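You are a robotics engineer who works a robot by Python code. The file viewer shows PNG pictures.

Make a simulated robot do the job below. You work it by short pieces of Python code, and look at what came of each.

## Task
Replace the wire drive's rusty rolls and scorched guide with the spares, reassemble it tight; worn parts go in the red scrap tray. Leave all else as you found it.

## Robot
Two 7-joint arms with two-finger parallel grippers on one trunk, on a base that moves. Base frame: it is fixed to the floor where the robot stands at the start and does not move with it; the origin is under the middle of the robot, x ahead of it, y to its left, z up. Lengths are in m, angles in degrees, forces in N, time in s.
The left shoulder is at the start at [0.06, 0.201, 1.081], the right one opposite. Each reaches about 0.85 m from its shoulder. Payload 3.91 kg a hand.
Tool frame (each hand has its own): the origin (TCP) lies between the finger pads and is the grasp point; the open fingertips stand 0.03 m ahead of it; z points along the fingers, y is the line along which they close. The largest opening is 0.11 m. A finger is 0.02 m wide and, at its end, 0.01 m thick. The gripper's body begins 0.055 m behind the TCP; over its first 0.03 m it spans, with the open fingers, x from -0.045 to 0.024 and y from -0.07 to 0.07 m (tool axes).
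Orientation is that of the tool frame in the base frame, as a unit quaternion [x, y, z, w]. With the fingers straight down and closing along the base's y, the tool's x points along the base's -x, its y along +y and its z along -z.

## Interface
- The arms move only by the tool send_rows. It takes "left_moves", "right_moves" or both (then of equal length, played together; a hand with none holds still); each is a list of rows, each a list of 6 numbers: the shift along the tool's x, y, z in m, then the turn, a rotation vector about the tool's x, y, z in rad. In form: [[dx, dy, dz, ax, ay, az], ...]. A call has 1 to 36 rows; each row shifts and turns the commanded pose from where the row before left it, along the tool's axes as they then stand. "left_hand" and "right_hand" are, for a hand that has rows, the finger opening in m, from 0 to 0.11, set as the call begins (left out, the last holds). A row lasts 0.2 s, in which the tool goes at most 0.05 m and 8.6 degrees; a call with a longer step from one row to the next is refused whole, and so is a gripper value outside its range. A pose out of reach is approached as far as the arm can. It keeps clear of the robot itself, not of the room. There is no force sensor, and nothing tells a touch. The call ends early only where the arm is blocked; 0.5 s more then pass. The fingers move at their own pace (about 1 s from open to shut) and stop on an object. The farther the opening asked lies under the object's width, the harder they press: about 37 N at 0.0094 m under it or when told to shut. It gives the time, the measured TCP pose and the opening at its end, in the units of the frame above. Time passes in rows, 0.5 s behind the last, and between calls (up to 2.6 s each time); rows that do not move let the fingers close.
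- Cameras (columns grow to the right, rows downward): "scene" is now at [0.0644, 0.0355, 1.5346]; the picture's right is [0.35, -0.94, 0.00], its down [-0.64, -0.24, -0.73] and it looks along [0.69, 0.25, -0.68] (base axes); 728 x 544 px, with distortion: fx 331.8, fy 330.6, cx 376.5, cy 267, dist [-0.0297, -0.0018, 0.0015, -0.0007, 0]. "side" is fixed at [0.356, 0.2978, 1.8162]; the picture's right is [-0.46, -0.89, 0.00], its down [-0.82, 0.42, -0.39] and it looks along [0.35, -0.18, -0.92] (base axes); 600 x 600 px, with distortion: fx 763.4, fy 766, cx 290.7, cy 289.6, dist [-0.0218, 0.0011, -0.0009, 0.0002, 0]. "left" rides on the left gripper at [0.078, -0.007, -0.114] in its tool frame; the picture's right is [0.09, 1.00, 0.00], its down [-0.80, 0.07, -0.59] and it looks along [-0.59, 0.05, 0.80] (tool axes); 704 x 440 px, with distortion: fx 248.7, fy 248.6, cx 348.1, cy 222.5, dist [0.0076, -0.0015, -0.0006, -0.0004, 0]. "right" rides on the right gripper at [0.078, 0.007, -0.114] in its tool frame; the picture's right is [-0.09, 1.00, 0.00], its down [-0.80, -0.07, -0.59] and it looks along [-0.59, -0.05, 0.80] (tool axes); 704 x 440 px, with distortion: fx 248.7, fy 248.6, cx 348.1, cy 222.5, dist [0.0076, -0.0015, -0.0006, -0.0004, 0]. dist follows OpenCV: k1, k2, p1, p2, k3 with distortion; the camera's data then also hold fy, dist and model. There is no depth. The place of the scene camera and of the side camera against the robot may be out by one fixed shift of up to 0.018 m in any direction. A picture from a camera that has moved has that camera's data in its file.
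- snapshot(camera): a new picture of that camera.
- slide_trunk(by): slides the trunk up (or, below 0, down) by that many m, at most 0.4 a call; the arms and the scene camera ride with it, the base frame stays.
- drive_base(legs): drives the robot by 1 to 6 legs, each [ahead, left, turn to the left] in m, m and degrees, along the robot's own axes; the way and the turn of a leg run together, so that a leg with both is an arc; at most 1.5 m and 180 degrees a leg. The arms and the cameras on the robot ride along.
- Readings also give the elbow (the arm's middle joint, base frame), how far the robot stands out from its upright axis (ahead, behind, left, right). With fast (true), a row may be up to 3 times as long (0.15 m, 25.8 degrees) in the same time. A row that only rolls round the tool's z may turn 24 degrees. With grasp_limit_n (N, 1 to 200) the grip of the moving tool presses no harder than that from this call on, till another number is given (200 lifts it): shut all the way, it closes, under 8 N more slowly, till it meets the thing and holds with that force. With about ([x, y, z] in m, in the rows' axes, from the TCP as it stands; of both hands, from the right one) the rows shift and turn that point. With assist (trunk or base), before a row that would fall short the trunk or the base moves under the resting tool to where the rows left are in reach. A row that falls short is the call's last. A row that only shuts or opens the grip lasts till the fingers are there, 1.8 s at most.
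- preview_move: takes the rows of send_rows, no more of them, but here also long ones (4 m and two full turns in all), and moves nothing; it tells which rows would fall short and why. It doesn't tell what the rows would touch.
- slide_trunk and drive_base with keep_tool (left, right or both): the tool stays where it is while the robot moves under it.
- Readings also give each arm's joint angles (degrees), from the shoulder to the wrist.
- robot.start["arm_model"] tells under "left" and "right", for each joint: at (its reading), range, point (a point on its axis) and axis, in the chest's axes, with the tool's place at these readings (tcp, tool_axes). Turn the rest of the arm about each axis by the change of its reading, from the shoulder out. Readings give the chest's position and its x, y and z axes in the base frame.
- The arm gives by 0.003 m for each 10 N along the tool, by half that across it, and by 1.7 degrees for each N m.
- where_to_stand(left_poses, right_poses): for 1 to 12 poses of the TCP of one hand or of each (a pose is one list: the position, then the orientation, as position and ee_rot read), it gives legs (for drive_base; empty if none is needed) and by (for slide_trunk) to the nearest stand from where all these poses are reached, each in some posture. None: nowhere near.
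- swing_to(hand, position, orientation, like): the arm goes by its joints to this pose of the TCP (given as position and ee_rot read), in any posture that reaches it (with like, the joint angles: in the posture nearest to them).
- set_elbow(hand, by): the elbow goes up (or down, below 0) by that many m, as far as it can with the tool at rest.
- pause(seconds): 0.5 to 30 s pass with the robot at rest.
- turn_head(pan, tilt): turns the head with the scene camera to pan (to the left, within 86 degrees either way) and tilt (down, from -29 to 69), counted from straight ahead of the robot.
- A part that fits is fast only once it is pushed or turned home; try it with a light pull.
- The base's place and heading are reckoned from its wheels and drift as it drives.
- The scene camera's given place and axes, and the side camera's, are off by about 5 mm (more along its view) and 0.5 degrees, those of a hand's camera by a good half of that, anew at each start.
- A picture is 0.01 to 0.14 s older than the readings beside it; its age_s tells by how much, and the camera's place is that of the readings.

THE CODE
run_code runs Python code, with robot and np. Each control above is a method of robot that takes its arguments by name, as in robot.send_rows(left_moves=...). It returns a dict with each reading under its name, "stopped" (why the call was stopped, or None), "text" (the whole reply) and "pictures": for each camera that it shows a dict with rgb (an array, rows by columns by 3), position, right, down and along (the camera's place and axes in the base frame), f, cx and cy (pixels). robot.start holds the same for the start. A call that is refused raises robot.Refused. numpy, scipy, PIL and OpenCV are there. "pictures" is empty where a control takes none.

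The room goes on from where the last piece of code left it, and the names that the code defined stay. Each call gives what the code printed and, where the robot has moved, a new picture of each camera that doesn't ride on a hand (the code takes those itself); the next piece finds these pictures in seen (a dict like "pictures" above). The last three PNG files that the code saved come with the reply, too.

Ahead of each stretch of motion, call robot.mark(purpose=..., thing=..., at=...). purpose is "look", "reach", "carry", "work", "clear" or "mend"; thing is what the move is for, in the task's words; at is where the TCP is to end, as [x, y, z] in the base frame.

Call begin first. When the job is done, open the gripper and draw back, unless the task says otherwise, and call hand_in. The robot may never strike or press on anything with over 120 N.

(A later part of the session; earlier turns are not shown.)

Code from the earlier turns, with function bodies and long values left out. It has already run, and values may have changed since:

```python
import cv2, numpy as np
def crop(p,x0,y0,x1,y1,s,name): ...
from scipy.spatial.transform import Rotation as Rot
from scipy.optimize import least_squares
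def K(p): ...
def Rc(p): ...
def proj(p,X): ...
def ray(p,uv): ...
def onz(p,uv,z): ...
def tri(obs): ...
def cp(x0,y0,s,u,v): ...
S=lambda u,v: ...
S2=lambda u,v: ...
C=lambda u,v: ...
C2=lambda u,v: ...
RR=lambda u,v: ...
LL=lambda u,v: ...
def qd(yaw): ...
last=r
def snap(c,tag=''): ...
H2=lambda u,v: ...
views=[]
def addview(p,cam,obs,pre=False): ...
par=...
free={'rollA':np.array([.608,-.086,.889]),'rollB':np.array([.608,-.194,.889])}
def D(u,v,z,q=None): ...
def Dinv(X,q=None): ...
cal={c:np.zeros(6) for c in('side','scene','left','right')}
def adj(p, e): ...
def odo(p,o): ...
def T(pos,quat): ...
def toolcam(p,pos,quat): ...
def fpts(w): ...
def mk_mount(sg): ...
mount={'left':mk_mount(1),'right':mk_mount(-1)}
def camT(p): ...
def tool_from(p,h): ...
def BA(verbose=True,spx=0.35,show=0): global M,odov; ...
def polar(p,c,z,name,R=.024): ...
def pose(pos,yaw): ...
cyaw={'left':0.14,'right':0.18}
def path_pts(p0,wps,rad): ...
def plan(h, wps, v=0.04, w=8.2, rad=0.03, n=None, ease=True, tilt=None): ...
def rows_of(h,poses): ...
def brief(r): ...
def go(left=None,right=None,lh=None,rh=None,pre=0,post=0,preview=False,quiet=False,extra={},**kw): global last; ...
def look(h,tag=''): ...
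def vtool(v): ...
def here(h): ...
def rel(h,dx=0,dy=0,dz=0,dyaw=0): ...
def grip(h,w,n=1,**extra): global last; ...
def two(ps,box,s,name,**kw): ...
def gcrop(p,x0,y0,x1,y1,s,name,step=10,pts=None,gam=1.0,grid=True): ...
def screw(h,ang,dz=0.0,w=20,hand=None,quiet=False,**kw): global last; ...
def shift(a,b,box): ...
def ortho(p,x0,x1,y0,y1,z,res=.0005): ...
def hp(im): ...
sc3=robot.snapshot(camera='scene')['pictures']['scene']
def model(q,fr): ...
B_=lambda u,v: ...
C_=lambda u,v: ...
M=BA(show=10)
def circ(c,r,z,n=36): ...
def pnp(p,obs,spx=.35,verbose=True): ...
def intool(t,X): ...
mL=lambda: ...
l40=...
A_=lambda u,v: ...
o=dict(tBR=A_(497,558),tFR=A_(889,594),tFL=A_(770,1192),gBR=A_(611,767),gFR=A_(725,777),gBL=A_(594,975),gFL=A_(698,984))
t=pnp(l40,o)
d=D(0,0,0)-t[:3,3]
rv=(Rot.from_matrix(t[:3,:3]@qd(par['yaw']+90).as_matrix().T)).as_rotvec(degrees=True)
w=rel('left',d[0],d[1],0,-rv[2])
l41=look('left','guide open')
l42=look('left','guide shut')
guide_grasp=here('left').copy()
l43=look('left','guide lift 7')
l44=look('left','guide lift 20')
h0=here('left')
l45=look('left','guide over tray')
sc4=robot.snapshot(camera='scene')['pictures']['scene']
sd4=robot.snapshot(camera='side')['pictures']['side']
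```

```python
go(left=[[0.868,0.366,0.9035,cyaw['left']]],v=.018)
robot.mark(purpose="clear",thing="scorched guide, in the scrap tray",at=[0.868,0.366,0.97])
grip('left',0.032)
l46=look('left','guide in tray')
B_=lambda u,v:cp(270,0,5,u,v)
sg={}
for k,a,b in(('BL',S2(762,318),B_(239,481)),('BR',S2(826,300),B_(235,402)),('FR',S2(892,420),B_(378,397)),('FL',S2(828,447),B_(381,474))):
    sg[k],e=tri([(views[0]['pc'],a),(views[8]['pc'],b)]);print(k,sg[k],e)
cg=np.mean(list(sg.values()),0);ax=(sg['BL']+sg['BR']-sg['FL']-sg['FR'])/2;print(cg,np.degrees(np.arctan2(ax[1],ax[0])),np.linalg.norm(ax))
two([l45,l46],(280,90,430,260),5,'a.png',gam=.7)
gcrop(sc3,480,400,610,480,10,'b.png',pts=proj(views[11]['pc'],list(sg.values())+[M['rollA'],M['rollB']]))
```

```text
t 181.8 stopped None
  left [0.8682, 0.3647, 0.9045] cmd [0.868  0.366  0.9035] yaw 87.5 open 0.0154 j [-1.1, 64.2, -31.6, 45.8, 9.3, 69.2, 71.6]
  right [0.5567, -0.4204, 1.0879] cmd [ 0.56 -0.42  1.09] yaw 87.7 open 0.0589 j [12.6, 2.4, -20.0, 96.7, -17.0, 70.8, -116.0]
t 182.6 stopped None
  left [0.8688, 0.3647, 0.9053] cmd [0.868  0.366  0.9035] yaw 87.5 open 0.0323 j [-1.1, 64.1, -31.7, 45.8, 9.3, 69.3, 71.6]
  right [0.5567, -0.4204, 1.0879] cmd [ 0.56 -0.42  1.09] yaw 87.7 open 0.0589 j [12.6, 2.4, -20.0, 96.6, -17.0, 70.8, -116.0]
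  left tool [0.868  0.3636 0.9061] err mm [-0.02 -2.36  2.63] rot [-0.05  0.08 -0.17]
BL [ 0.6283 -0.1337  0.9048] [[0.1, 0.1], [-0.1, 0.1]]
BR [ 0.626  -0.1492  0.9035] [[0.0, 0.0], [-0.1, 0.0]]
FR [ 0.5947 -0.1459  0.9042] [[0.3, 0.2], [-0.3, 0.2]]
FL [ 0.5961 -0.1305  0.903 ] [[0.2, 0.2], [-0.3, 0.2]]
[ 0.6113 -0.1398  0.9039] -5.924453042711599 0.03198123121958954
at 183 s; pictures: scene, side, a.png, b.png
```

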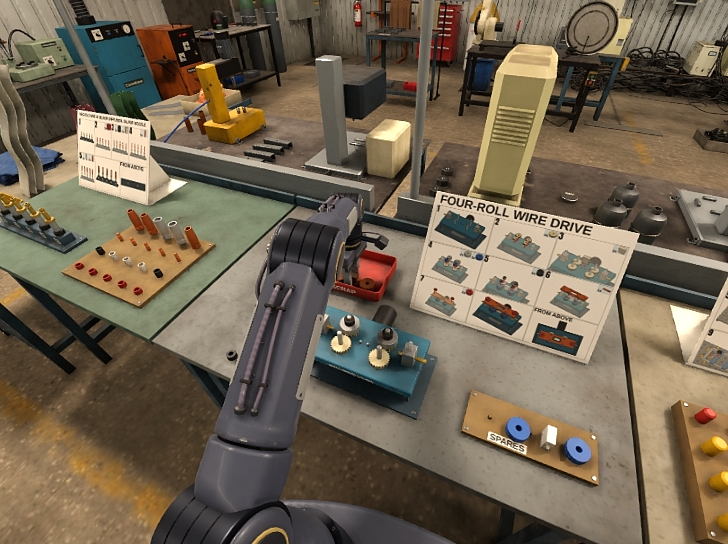

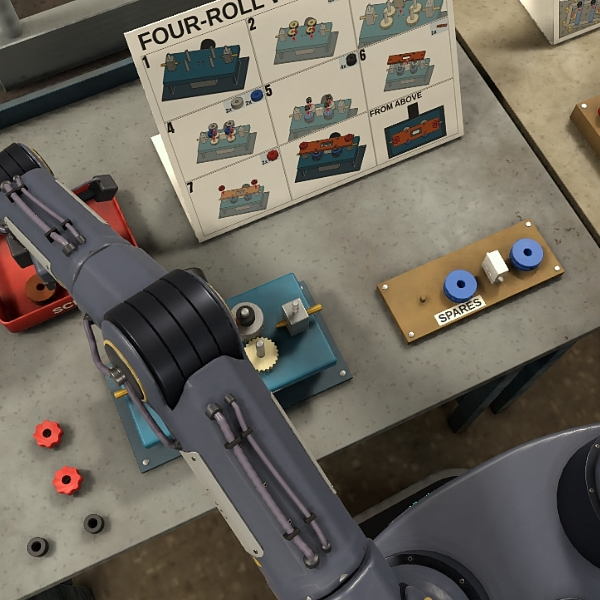

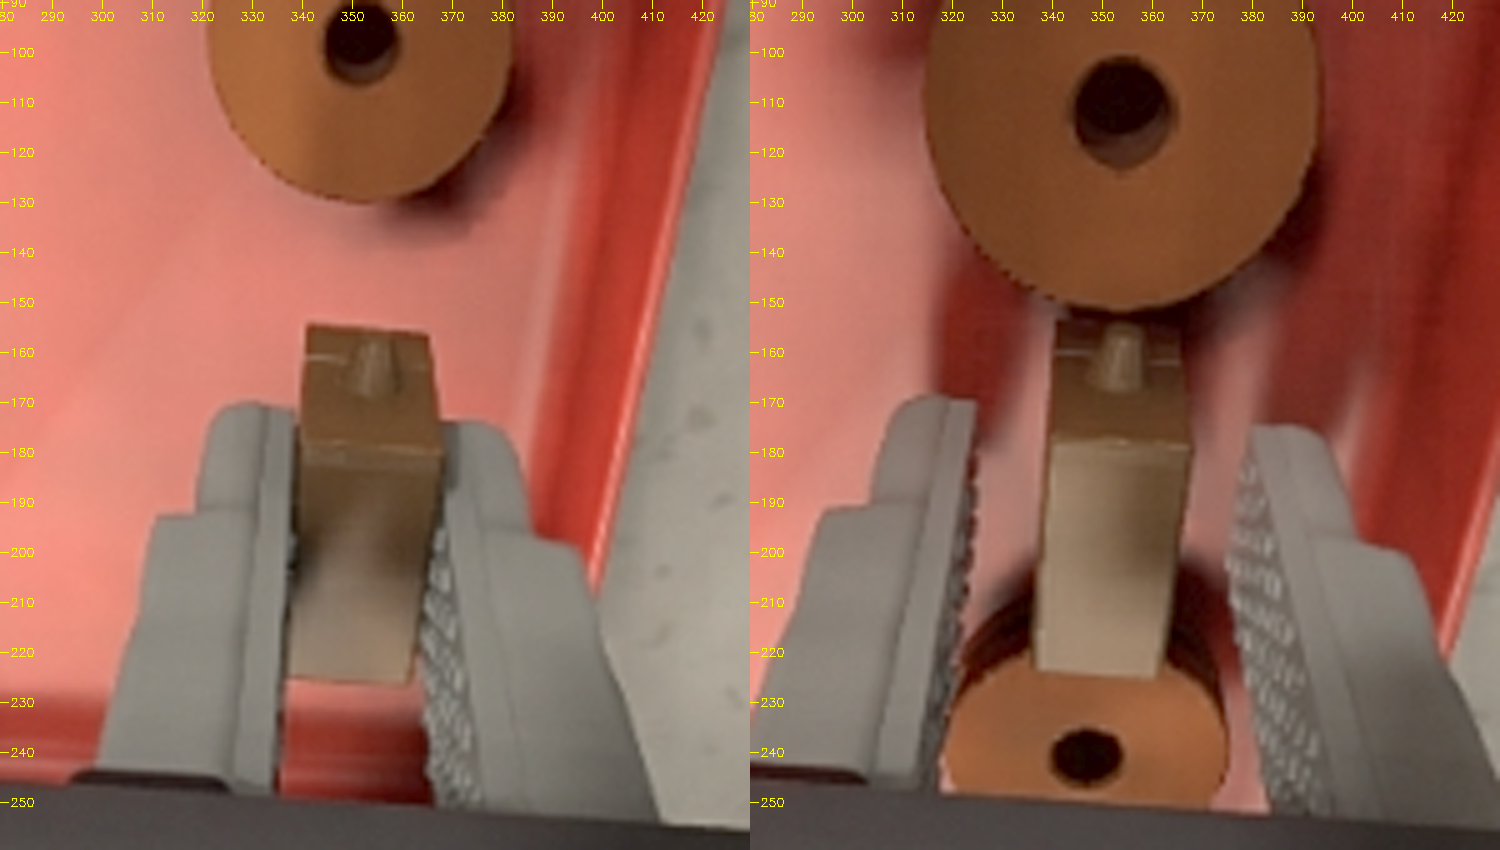

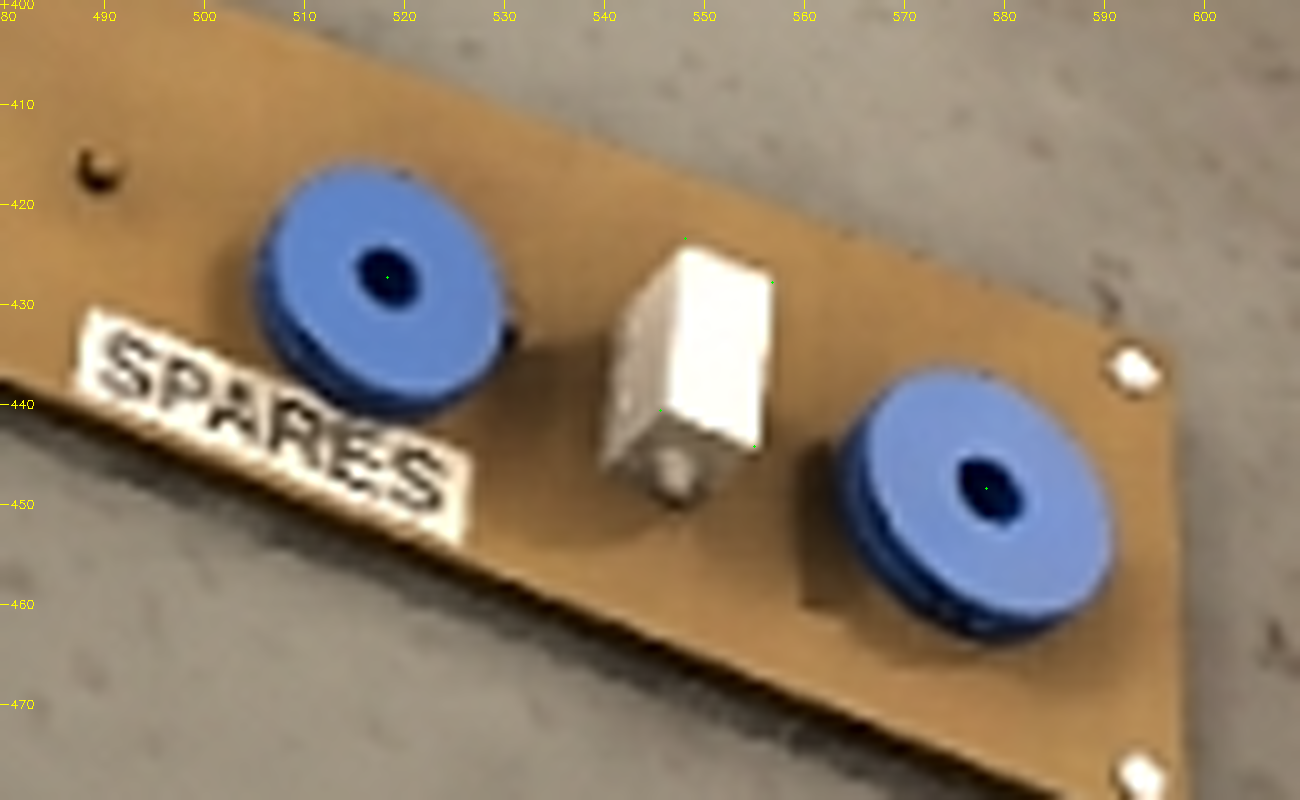

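```python
h0=here('left')
wp=[[h0[0],h0[1],1.02,h0[3]-4],[0.72,0.24,1.07,55],[0.6113,-0.1375,1.04,-5.9],[0.6113,-0.1375,0.945,-5.9]]
go(left=wp,rad=[.05,.08,.05],preview=True)
robot.mark(purpose="reach",thing="spare guide",at=[0.6113,-0.1375,0.9125])
r=go(left=wp,rad=[.05,.08,.05],lh=0.029)
l47=look('left','hover spare guide')
gcrop(l47,200,90,520,270,5,'a.png',pts=proj(l47['pc'],list(M.values())+list(sg.values())),gam=1)
```

```text
every row is in reach
t 187.3 stopped None
  left [0.611, -0.1397, 0.9463] cmd [ 0.6113 -0.1375  0.945 ] yaw -5.9 open 0.0294 j [-54.0, 60.5, -7.7, 77.8, -7.8, 57.4, 48.2]
  right [0.5582, -0.4212, 1.0892] cmd [ 0.56 -0.42  1.09] yaw 87.7 open 0.0589 j [12.6, 2.5, -19.9, 96.7, -17.0, 70.7, -115.8]
  left tool [ 0.6115 -0.1395  0.9466] err mm [ 0.25 -1.98  1.56] rot [ 0.19 -0.12 -0.09]
at 187 s; pictures: scene, side, a.png
```

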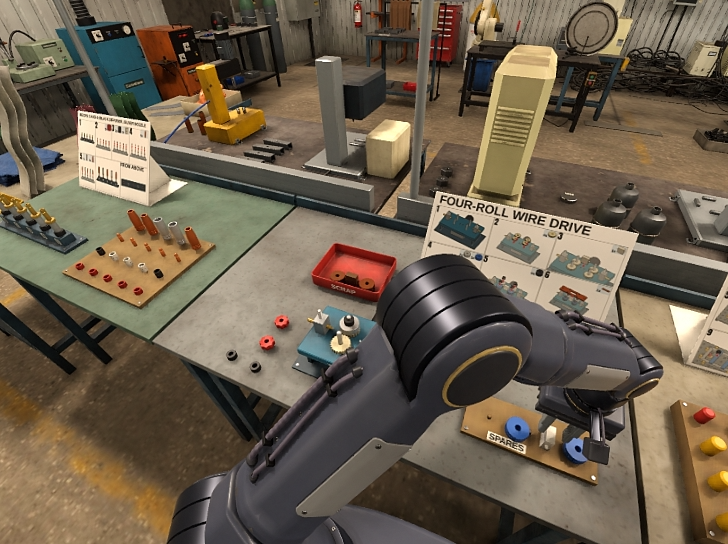

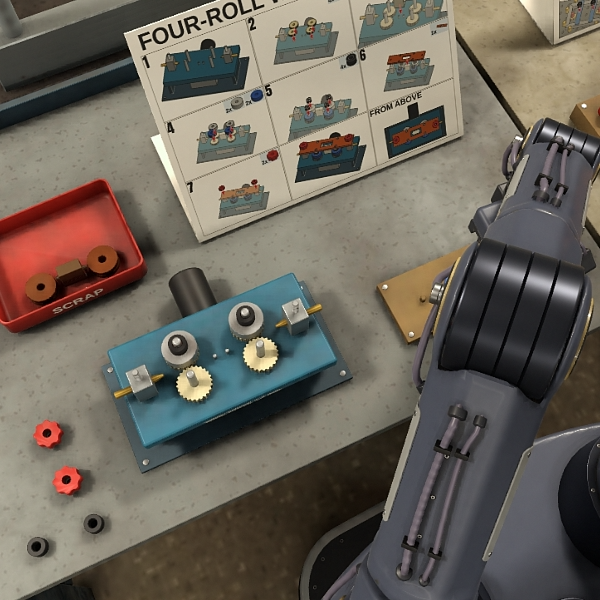

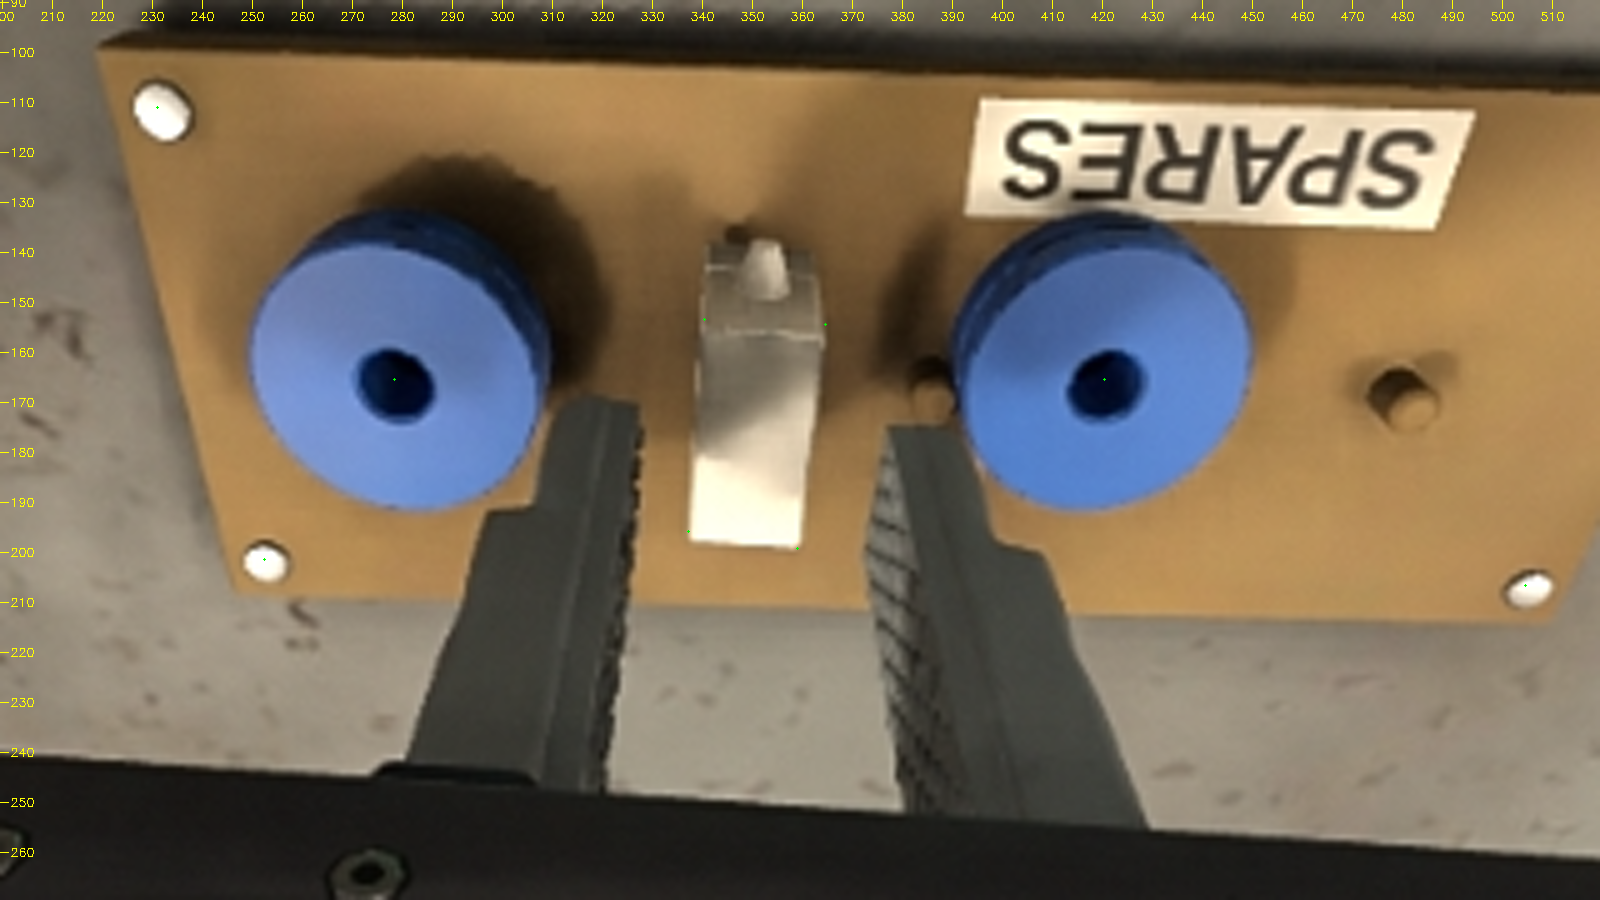

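```python
sd5=seen['side']
gcrop(sd5,195,330,250,375,20,'a.png',step=5,pts=proj(views[0]['pc'],[D(0,.008,.937),D(0,-.008,.937)]))
par.update(qx=cg[0],qy=cg[1],qyaw=-5.9,qz=.9035)
_model1=model
def model(q,fr):
    M=_model1(q,fr);a=np.radians(q['qyaw'])
    for f,su in(('F',-1),('B',1)):
        for l,sv in(('L',1),('R',-1)):
            u=su*q['gy'];v=sv*q['gx']
            M['q'+f+l]=np.array([q['qx']+u*np.cos(a)-v*np.sin(a),q['qy']+u*np.sin(a)+v*np.cos(a),q['qz']])
    return M
B_=lambda u,v:cp(270,0,5,u,v);A_=lambda u,v:cp(200,90,5,u,v)
views[0]['obs'].update(qBL=S2(762,318),qBR=S2(826,300),qFR=S2(892,420),qFL=S2(828,447),peg1=S2(376,586))
views[8]['obs'].update(qBL=B_(239,481),qBR=B_(235,402),qFR=B_(378,397),qFL=B_(381,474),peg1=B_(345,821),peg2=B_(311,551))
free.update(peg1=np.array([.617,-.035,.877]),peg2=np.array([.62,-.113,.877]))
addview(l47,'left',dict(qFR=A_(702,331),qFL=A_(824,341),qBL=A_(800,547),qBR=A_(689,539),spFR=A_(162,111),spBR=A_(265,562),spBL=A_(1529,589),rollA=A_(1106,386),rollB=A_(395,386),peg1=A_(1416,411),peg2=A_(933,402)))
M=BA(show=13)
t=vtool(views[-1]);print(t[:3,3],intool(t,[par['qx'],par['qy'],par['qz']]),(Rot.from_matrix(t[:3,:3]@qd(par['qyaw']).as_matrix().T)).as_rotvec(degrees=True))
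```

```text
13 left rms 0.34 e [-0.19  0.    0.35] [ 0.   -0.01  0.05] {'oLFR': [0.1, -1.0]}
14 left rms 0.28 e [ 0.06 -0.31 -0.23] [0.03 0.   0.02] {}
15 left rms 0.22 e [ 0.08 -0.26 -0.15] [0.04 0.   0.01] {}
16 left rms 0.27 e [ 0.09 -0.26  0.08] [ 0.02 -0.02 -0.05] {}
{'cx': 0.6529, 'cy': 0.2374, 'yaw': -2.5052, 'bx': 0.0648, 'by': 0.135, 'bz': 0.865, 'px': 0.0214, 'py': 0.043, 'pz': 0.9814, 'ky': 0.0979, 'kz': 1.0014, 'lx': 0.0297, 'ly': 0.1141, 'wx': 0.0127, 'wy': 0.0258, 'sx': 0.618, 'sy': -0.1113, 'syaw': -2.4489, 'sbx': 0.0369, 'sby': 0.1121, 'sbz': 0.8708, 'tz': 0.9806, 'stz': 0.9976, 'gx': 0.0076, 'gy': 0.0155, 'gz': 0.9665, 'ox': 0.0129, 'oy': 0.0115, 'oz': 0.9731, 'qx': 0.6117, 'qy': -0.1397, 'qyaw': -5.5629, 'qz': 0.9047}
{'rollA': array([ 0.6127, -0.0875,  0.8853]), 'rollB': array([ 0.6106, -0.1918,  0.8863]), 'peg1': array([ 0.6211, -0.0359,  0.8774]), 'peg2': array([ 0.6171, -0.1119,  0.8804])}
{'side': (array([ 4.9, -4.3,  8.1]), array([-0.08, -0.15,  0.17])), 'scene': (array([ 5.3,  1.2, 15.6]), array([-0.4 , -0.39, -0.01])), 'left': (array([-2.6,  0.4,  3.8]), array([0.08, 0.27, 0.  ])), 'right': (array([-0. , -3.7,  0.7]), array([-0.16,  0.  , -0.24]))} [ 0.003  -0.001   0.0008]
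left [[0.6, 0.4], [0.5, 0.4], [0.3, 0.1], [-0.1, 0.2]]
right [[0.5, 0.6], [0.4, -0.5], [-0.1, 0.1], [-0.4, -0.0]]
[ 0.6113 -0.1394  0.9463] [-0.0004 -0.0004  0.0416] [ 0.1466 -0.1026 -0.4018]
at 187 s; pictures: a.png
```

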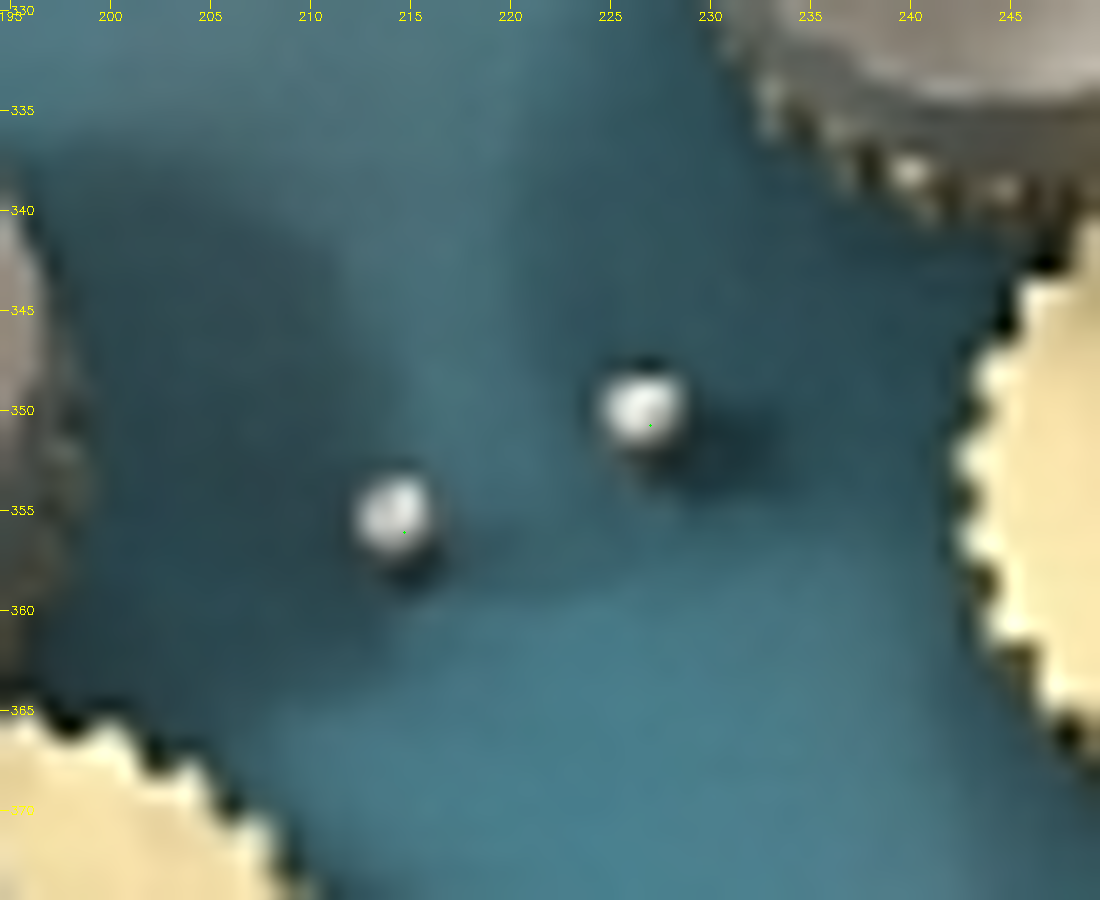

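```python
w=rel('left',0.0003,-0.0005,0,0.4);w[2]=0.9125
go(left=[w],v=.012,quiet=True)
l48=look('left','spare guide open')
grip('left',0.0)
l49=look('left','spare guide shut')
robot.mark(purpose="carry",thing="spare guide, to its studs in the wire drive",at=[0.6529,0.24,0.9745])
go(left=[rel('left',dz=0.025)],v=.008)
l50=look('left','spare guide lifted')
two([l48,l49,l50,l45],(315,140,390,240),5,'a.png',gam=.8)
crop(l50,200,60,520,270,4,'b.png')
```

```text
left tool [ 0.6115 -0.139   0.9118] err mm [-0.07 -1.03 -0.72] rot [ 0.37 -0.06  0.01]
t 189.4 stopped None
  left [0.6111, -0.1406, 0.9121] cmd [ 0.6116 -0.138   0.9125] yaw -5.5 open 0.0157 j [-53.3, 63.8, -7.9, 78.7, -7.7, 53.1, 48.7]
  right [0.5582, -0.4213, 1.0892] cmd [ 0.56 -0.42  1.09] yaw 87.7 open 0.0589 j [12.6, 2.5, -19.9, 96.7, -17.0, 70.7, -115.8]
  left tool [ 0.6106 -0.1397  0.9128] err mm [-1.05 -1.67  0.26] rot [ 0.12 -0.12 -0.09]
t 190.7 stopped None
  left [0.6113, -0.1386, 0.9376] cmd [ 0.6116 -0.138   0.9375] yaw -5.5 open 0.0157 j [-53.8, 61.3, -7.8, 78.0, -7.6, 56.4, 48.6]
  right [0.5582, -0.4212, 1.0892] cmd [ 0.56 -0.42  1.09] yaw 87.7 open 0.0589 j [12.6, 2.5, -19.9, 96.7, -17.0, 70.7, -115.8]
  left tool [ 0.6114 -0.1399  0.9378] err mm [-0.21 -1.93  0.29] rot [ 0.17 -0.14 -0.07]
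at 191 s; pictures: scene, side, a.png, b.png
```

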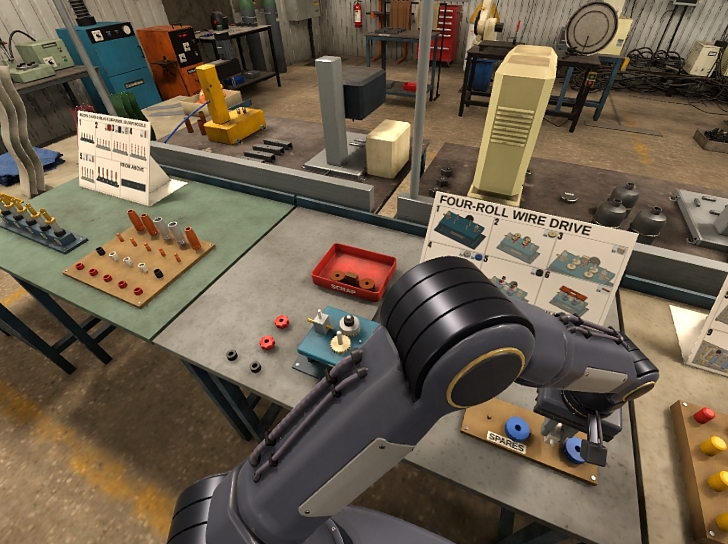

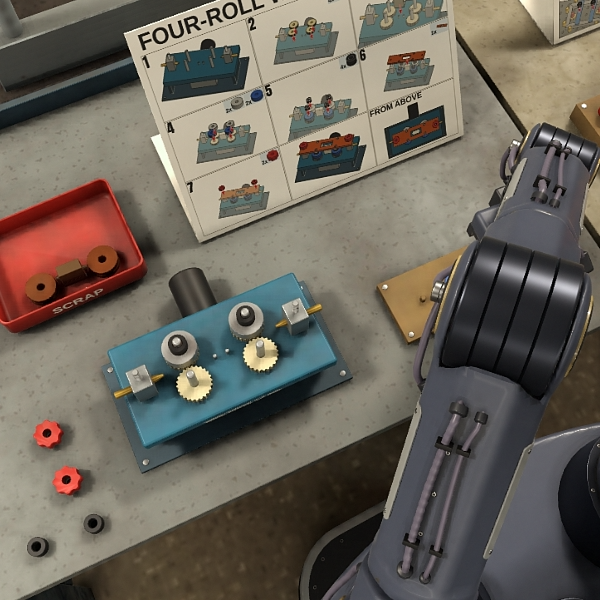

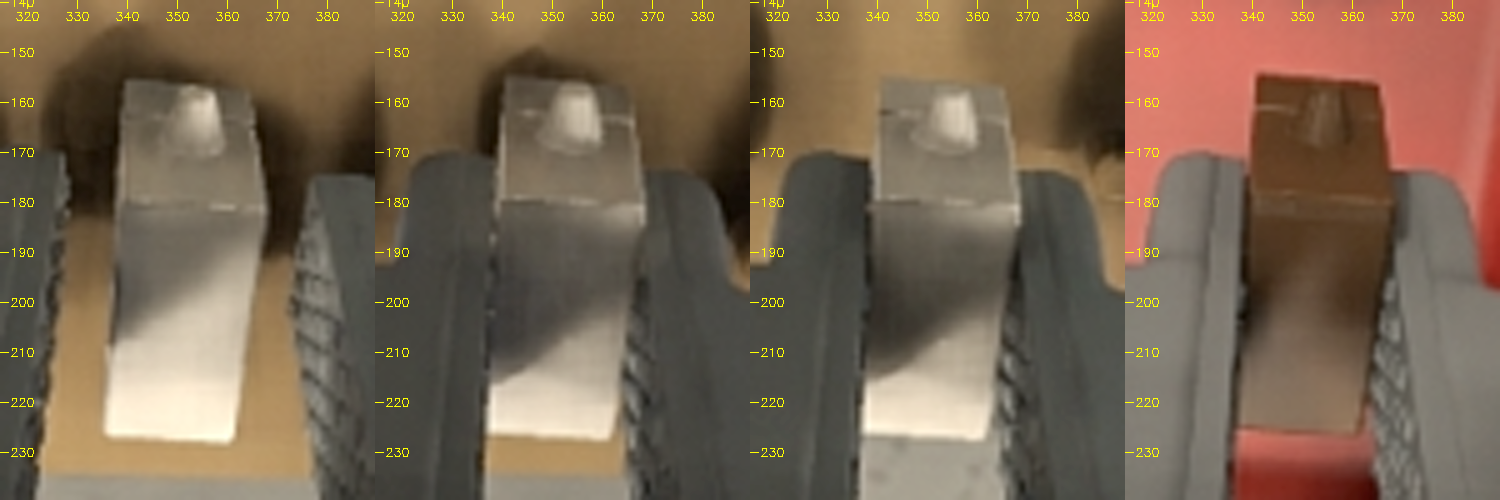

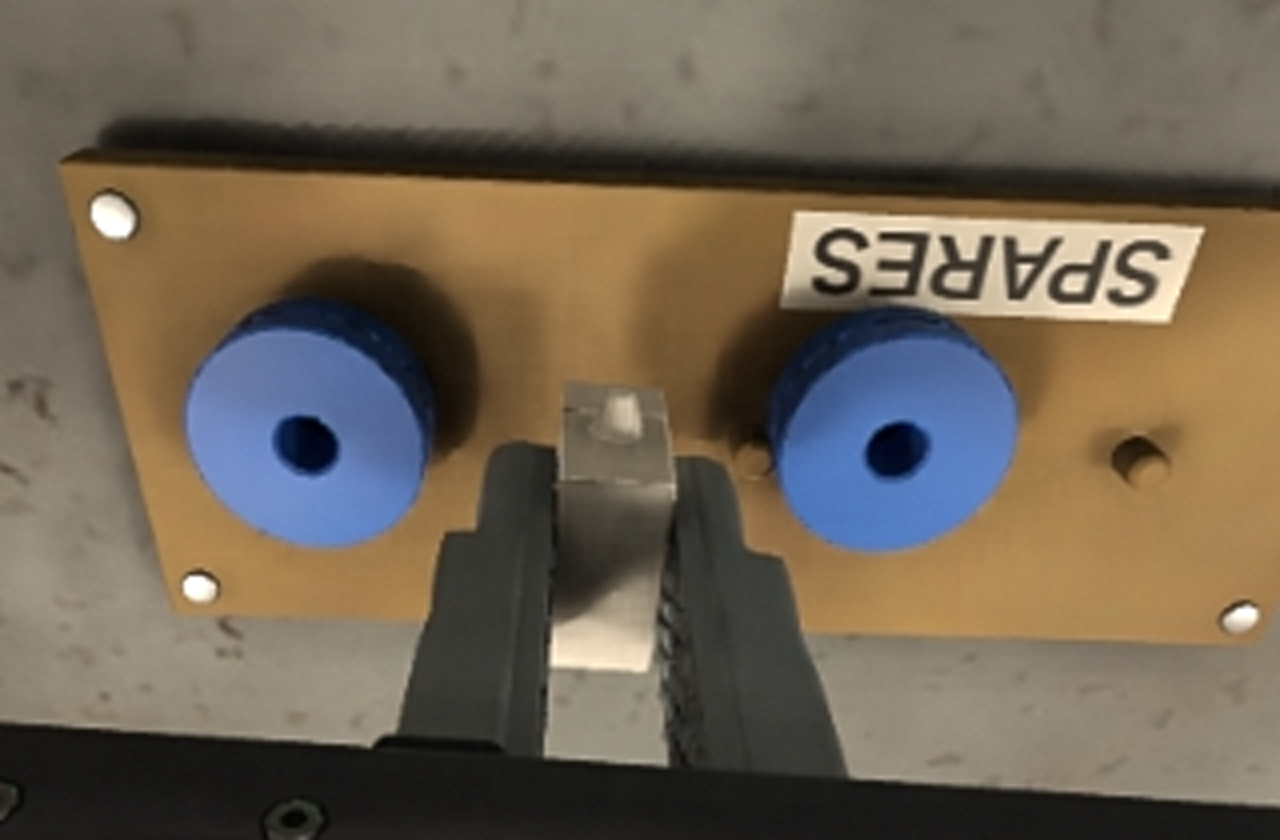

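```python
h0=here('left');g=guide_grasp
wp=[[h0[0],h0[1],1.07,5],[g[0],g[1]-0.001,1.075,g[3]-3],[g[0],g[1]-0.001,1.0,g[3]]]
go(left=wp,rad=[.05,.03],quiet=True)
go(left=[[g[0],g[1]-0.001,0.9855,g[3]]],v=.007)
l51=look('left','new guide hover')
two([l43,l51],(285,95,430,250),6,'a.png',gam=.8,X=list(M.values()))
two([l45,l51],(330,148,376,234),12,'b.png',gam=.8,step=5)
```

```text
t 195.5 stopped None
  left [0.6521, 0.2376, 0.9864] cmd [0.6529 0.239  0.9855] yaw 87.5 open 0.0157 j [-37.6, 29.2, -40.2, 107.3, -2.5, 49.8, 89.8]
  right [0.5583, -0.4209, 1.0893] cmd [ 0.56 -0.42  1.09] yaw 87.7 open 0.0589 j [12.6, 2.5, -20.0, 96.5, -16.9, 70.8, -115.9]
  left tool [0.6526 0.2381 0.9864] err mm [-0.24 -0.89  0.94] rot [ 0.25 -0.08 -0.18]
at 196 s; pictures: scene, side, a.png, b.png
```

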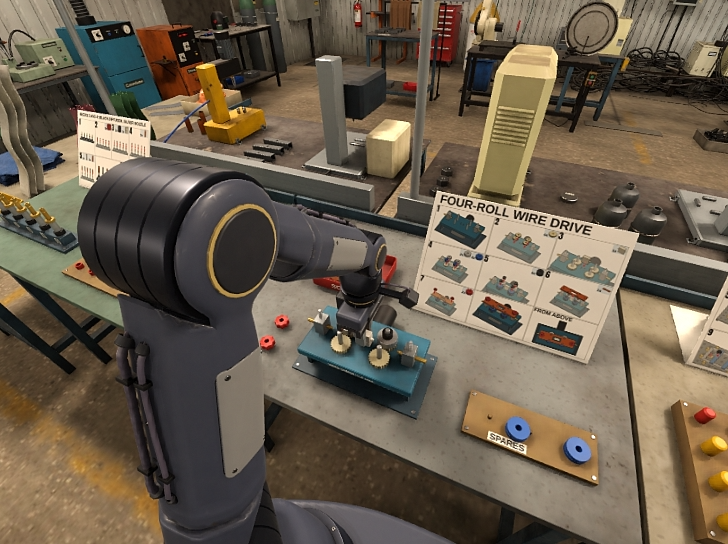

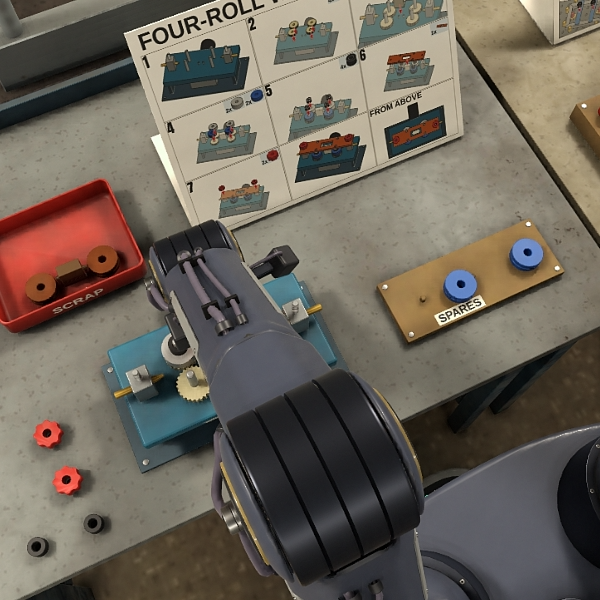

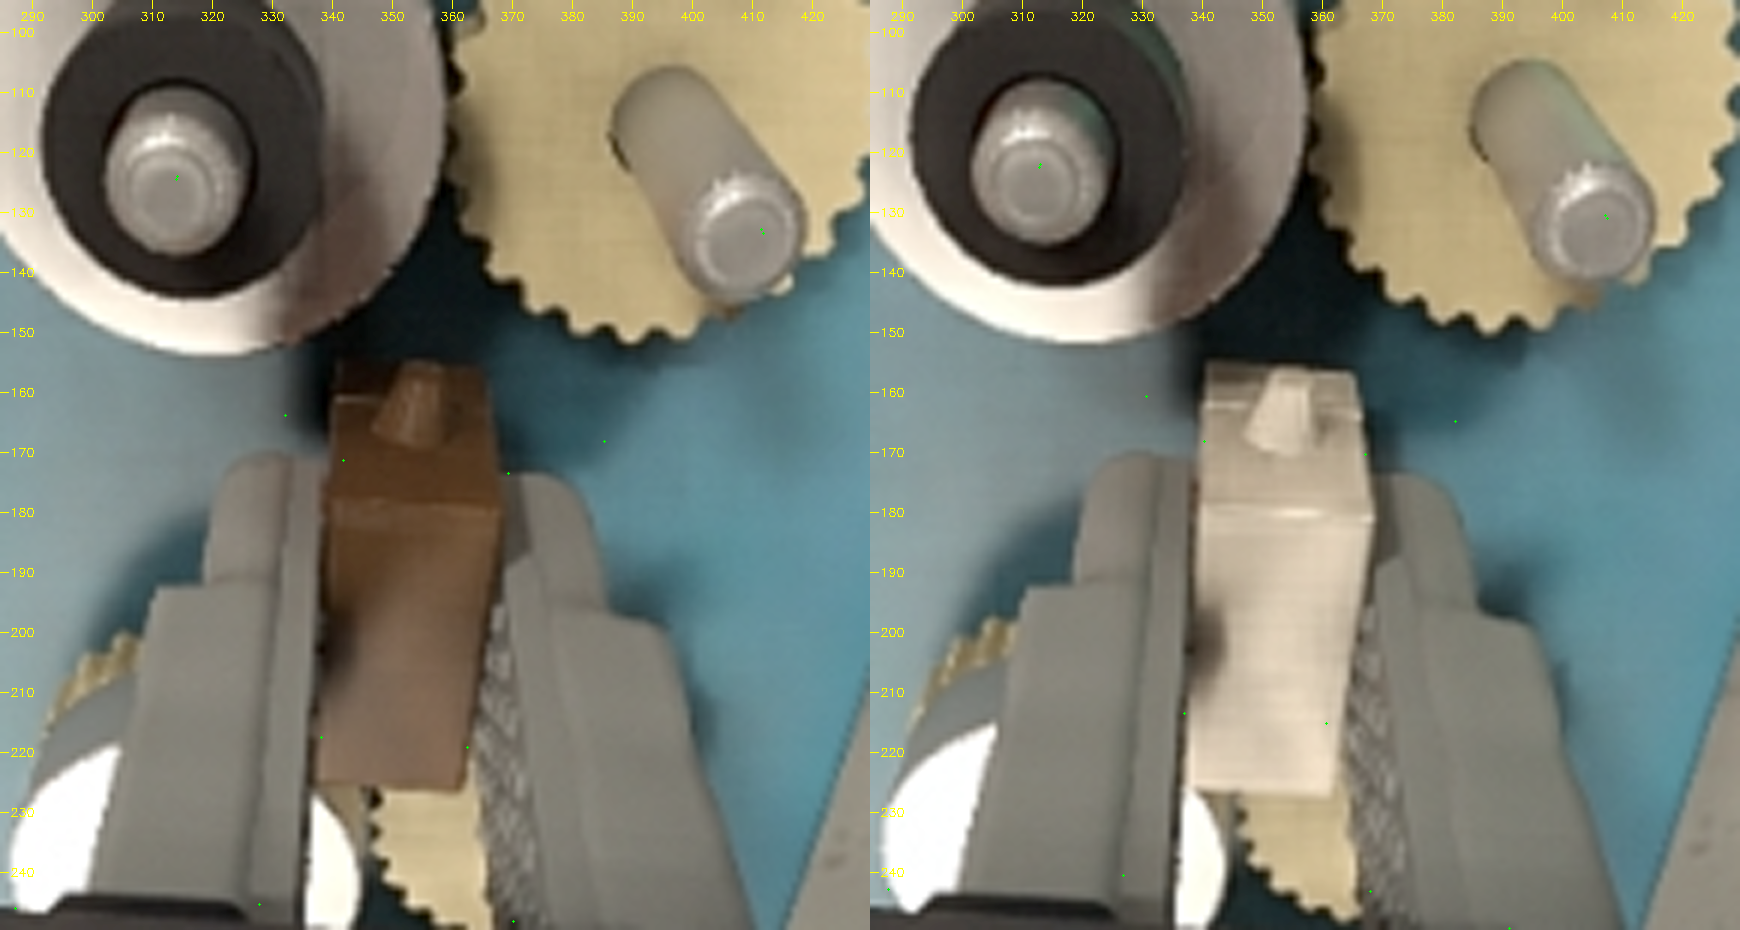

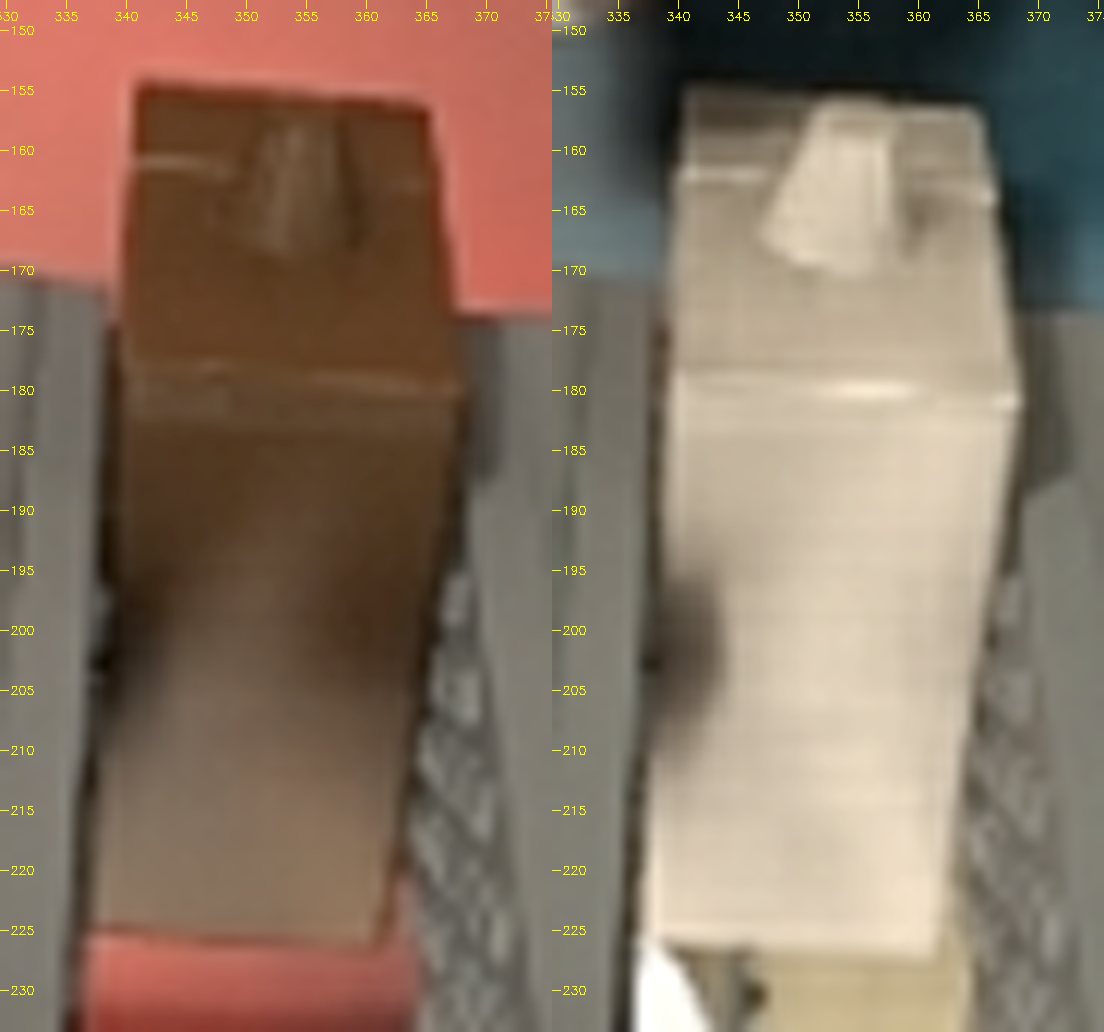

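```python
def pnp_t(p,obs,R=None,verbose=True):
    # translation and yaw only, tilt as commanded
    h=p['cam'];m=adj(mount[h],cal[h]);ks=list(obs);U=np.array([obs[k] for k in ks],float);X=np.array([M[k] if isinstance(k,str) else k for k in ks])
    def tt(x):
        t=p['cmd'].copy();t[:3,3]+=x[:3];t[:3,:3]=Rot.from_rotvec(x[3:]).as_matrix()@t[:3,:3];return t
    def f(x):
        t=tt(x);Xt=(X-t[:3,3])@t[:3,:3];return np.r_[((proj(m,Xt)-U)/.3).ravel(),(x[:3]-[0,-.002,.0007])/[.002,.002,.001],(x[3:]-np.radians([.05,-.08,-.08]))/np.radians([.08,.08,.2])]
    s=least_squares(f,np.zeros(6),x_scale='jac');t=tt(s.x);p['tool']=t
    if verbose: print('tool',t[:3,3].round(5),'-cmd',(s.x[:3]*1000).round(2),np.degrees(s.x[3:]).round(2),'res',np.abs(s.fun[:-6]*.3).max().round(2))
    return t
A_=lambda u,v:cp(285,95,6,u,v);B_=lambda u,v:cp(280,90,5,u,v)
t42=pnp_t(l42,dict(tBR=B_(157,203),tFR=B_(667,246)))
t43=pnp_t(l43,dict(tBR=A_(168,187),tFR=A_(747,240)))
t51=pnp_t(l51,dict(tBR=A_(164,177),tFR=A_(728,225)))
print('old guide in hand',intool(t42,D(0,0,par['gz'])))
def inhand(uv,z,h='left'):
    m=adj(mount[h],cal[h]);return onz(m,uv,z)
for nm,near,far,zs in(('old',(353.6,178.9),(349.2,225.8),(.0085,.009,.0095)),('new',(353.6,179.8),(349.1,226.7),(.0075,.008,.0085,.009))):
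    for z in zs: a=inhand(near,z);b=inhand(far,z);print(nm,z,(a+b)/2,np.linalg.norm(a-b))
```

```text
tool [0.6531 0.2378 0.9753] -cmd [ 0.23 -2.19  0.77] [ 0.05 -0.07 -0.24] res 0.2
tool [0.6528 0.2375 0.9824] -cmd [-0.04 -2.48  0.86] [ 0.05 -0.08 -0.09] res 0.02
tool [0.6522 0.2373 0.9861] -cmd [-0.63 -1.69  0.62] [ 0.05 -0.07 -0.24] res 0.21
old guide in hand [0.0005 0.0002 0.0088]
old 0.0085 [ 0.0004 -0.0003  0.0085] 0.03118088720165267
old 0.009 [ 0.0001 -0.0003  0.009 ] 0.03131148126316317
old 0.0095 [-0.0002 -0.0002  0.0095] 0.03144207532467365
new 0.0075 [ 0.0004 -0.0003  0.0075] 0.031081365918977227
new 0.008 [ 0.0001 -0.0003  0.008 ] 0.031212642805027464
new 0.0085 [-0.0002 -0.0003  0.0085] 0.031343919691077714
new 0.009 [-0.0005 -0.0002  0.009 ] 0.03147519657712794
at 196 s; pictures: none, as the robot has not moved
```

```python
w1=rel('left',0.0007,0.0003,-0.002,0.1);w2=w1.copy();w2[2]=0.9730
robot.mark(purpose="work",thing="spare guide (press onto its studs)",at=w2[:3].tolist())
go(left=[w1,w2],v=.003,rad=0.001)
l52=look('left','new guide down')
two([l42,l52],(285,95,430,250),6,'a.png',gam=.8)
```

```text
t 196.9 stopped None
  left [0.654, 0.2371, 0.9743] cmd [0.6536 0.2393 0.973 ] yaw 87.6 open 0.0157 j [-36.4, 30.5, -39.6, 107.8, -1.8, 47.9, 89.2]
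  right [0.558, -0.4209, 1.0894] cmd [ 0.56 -0.42  1.09] yaw 87.7 open 0.0589 j [12.6, 2.5, -20.0, 96.5, -16.9, 70.8, -115.9]
  left tool [0.6535 0.2366 0.9757] err mm [-0.06 -2.72  2.68] rot [ 0.28 -0.14 -0.34]
at 197 s; pictures: scene, side, a.png
```

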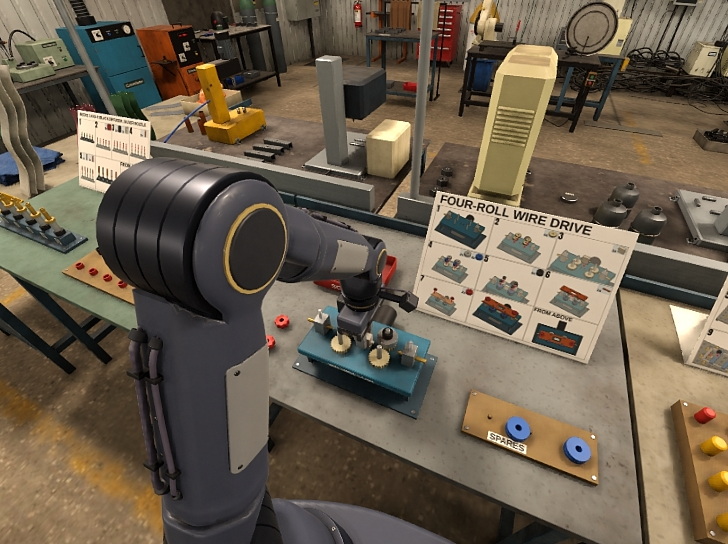

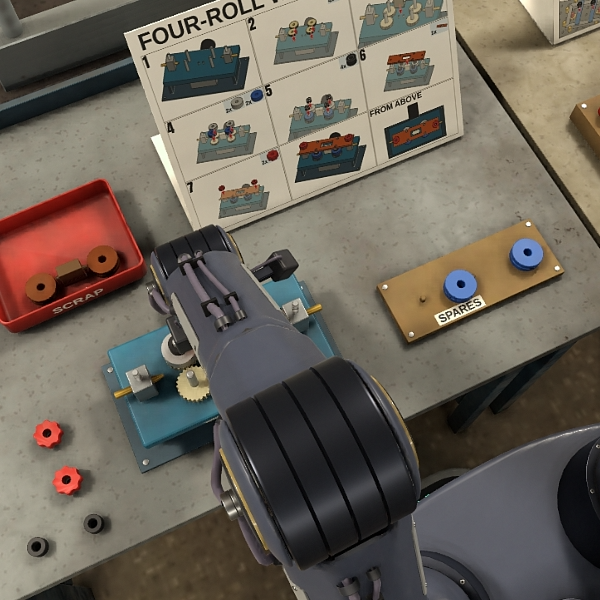

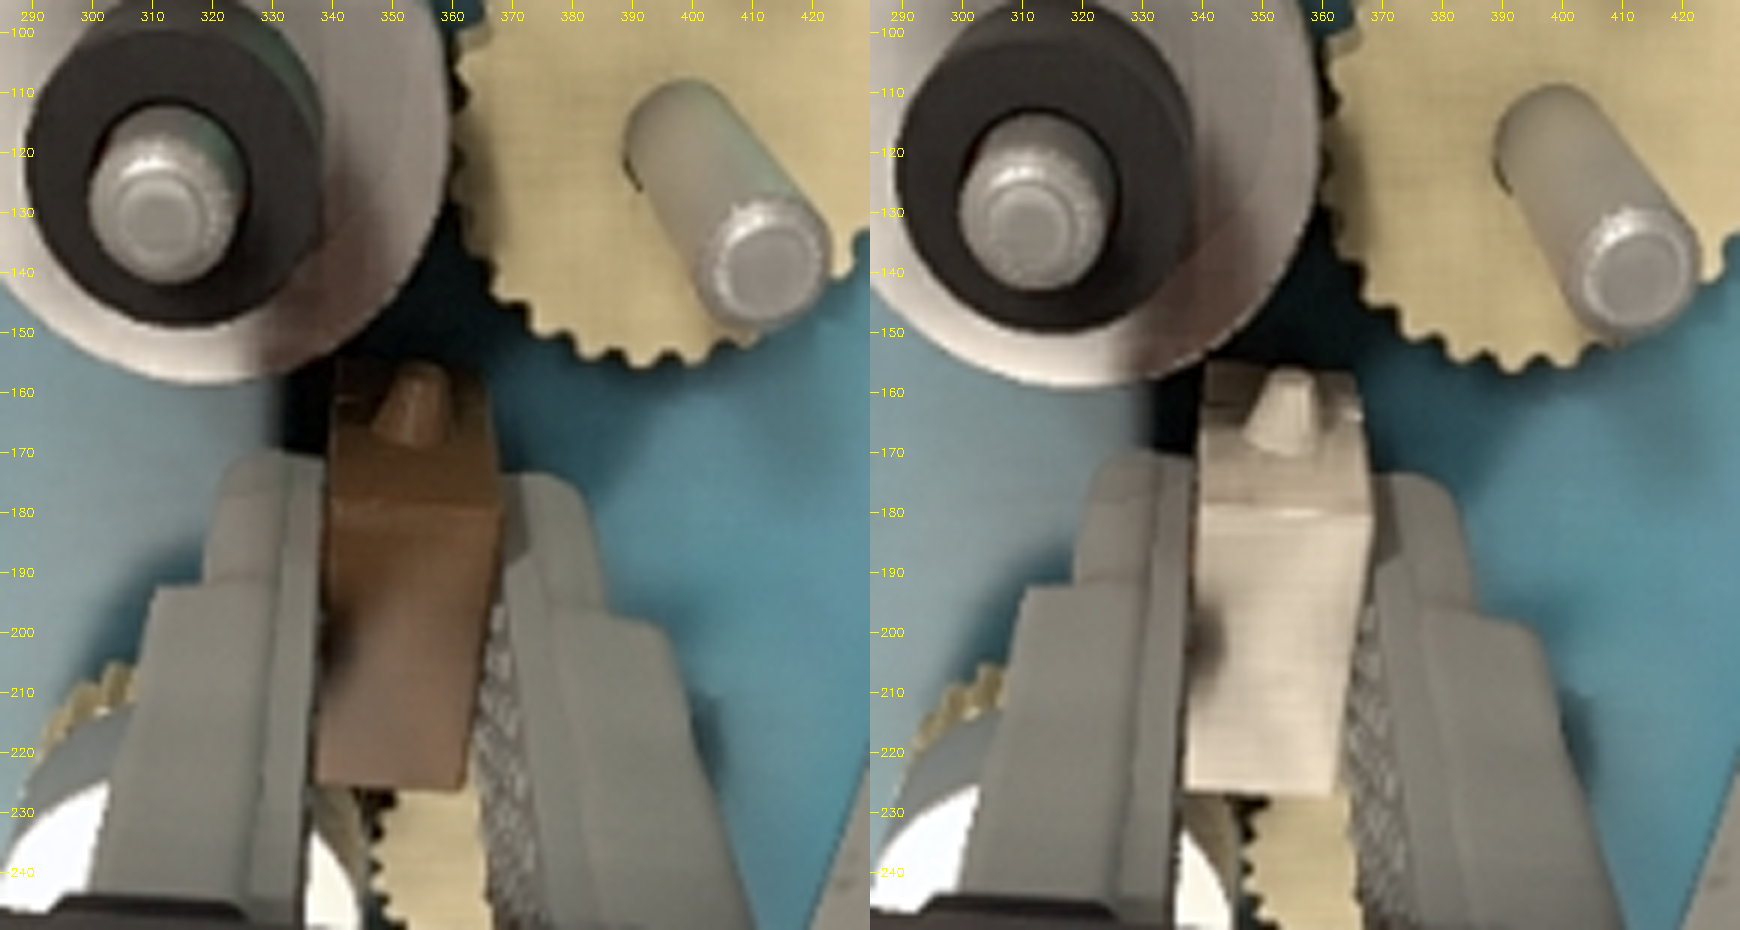

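```python
def sh2(a,b,boxes):
    out=[]
    for bx in boxes:
        try: s,cc=shift(a,b,bx);out.append(np.r_[s,cc].round(2).tolist())
        except Exception as e: out.append(None)
    return out
bxs=[(288,100,338,152),(385,105,428,156),(340,152,366,186)]
print('ref 7mm lift',sh2(l42,l43,bxs))
go(left=[rel('left',dz=-0.006)],v=.003,quiet=True)
l53=look('left','guide pressed');print(last['left_position'],sh2(l52,l53,bxs))
go(left=[rel('left',dz=0.0085)],v=.003,quiet=True)
l54=look('left','guide pulled');print(last['left_position'],sh2(l52,l54,bxs))
two([l53,l54],(285,95,430,250),6,'a.png',gam=.8)
```

```text
ref 7mm lift [[2.4200000762939453, -4.610000133514404, 0.9599999785423279], [-2.799999952316284, -3.8499999046325684, 0.949999988079071], [-0.07999999821186066, -0.6399999856948853, 0.9700000286102295]]
  left tool [0.6535 0.2367 0.9757] err mm [-0.03 -2.66  8.66] rot [ 0.26 -0.06 -0.32]
[0.6541, 0.2371, 0.9743] [[0.10000000149011612, 0.07000000029802322, 1.0], [0.10999999940395355, 0.07999999821186066, 1.0], [0.019999999552965164, 0.019999999552965164, 1.0]]
  left tool [0.6532 0.2377 0.9767] err mm [-0.34 -1.6   1.23] rot [ 0.24  0.01 -0.33]
[0.6522, 0.2381, 0.9769] [[0.5400000214576721, -0.8600000143051147, 1.0], [-0.5699999928474426, -0.6499999761581421, 0.9900000095367432], [-0.019999999552965164, -0.3400000035762787, 1.0]]
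at 199 s; pictures: scene, side, a.png
```

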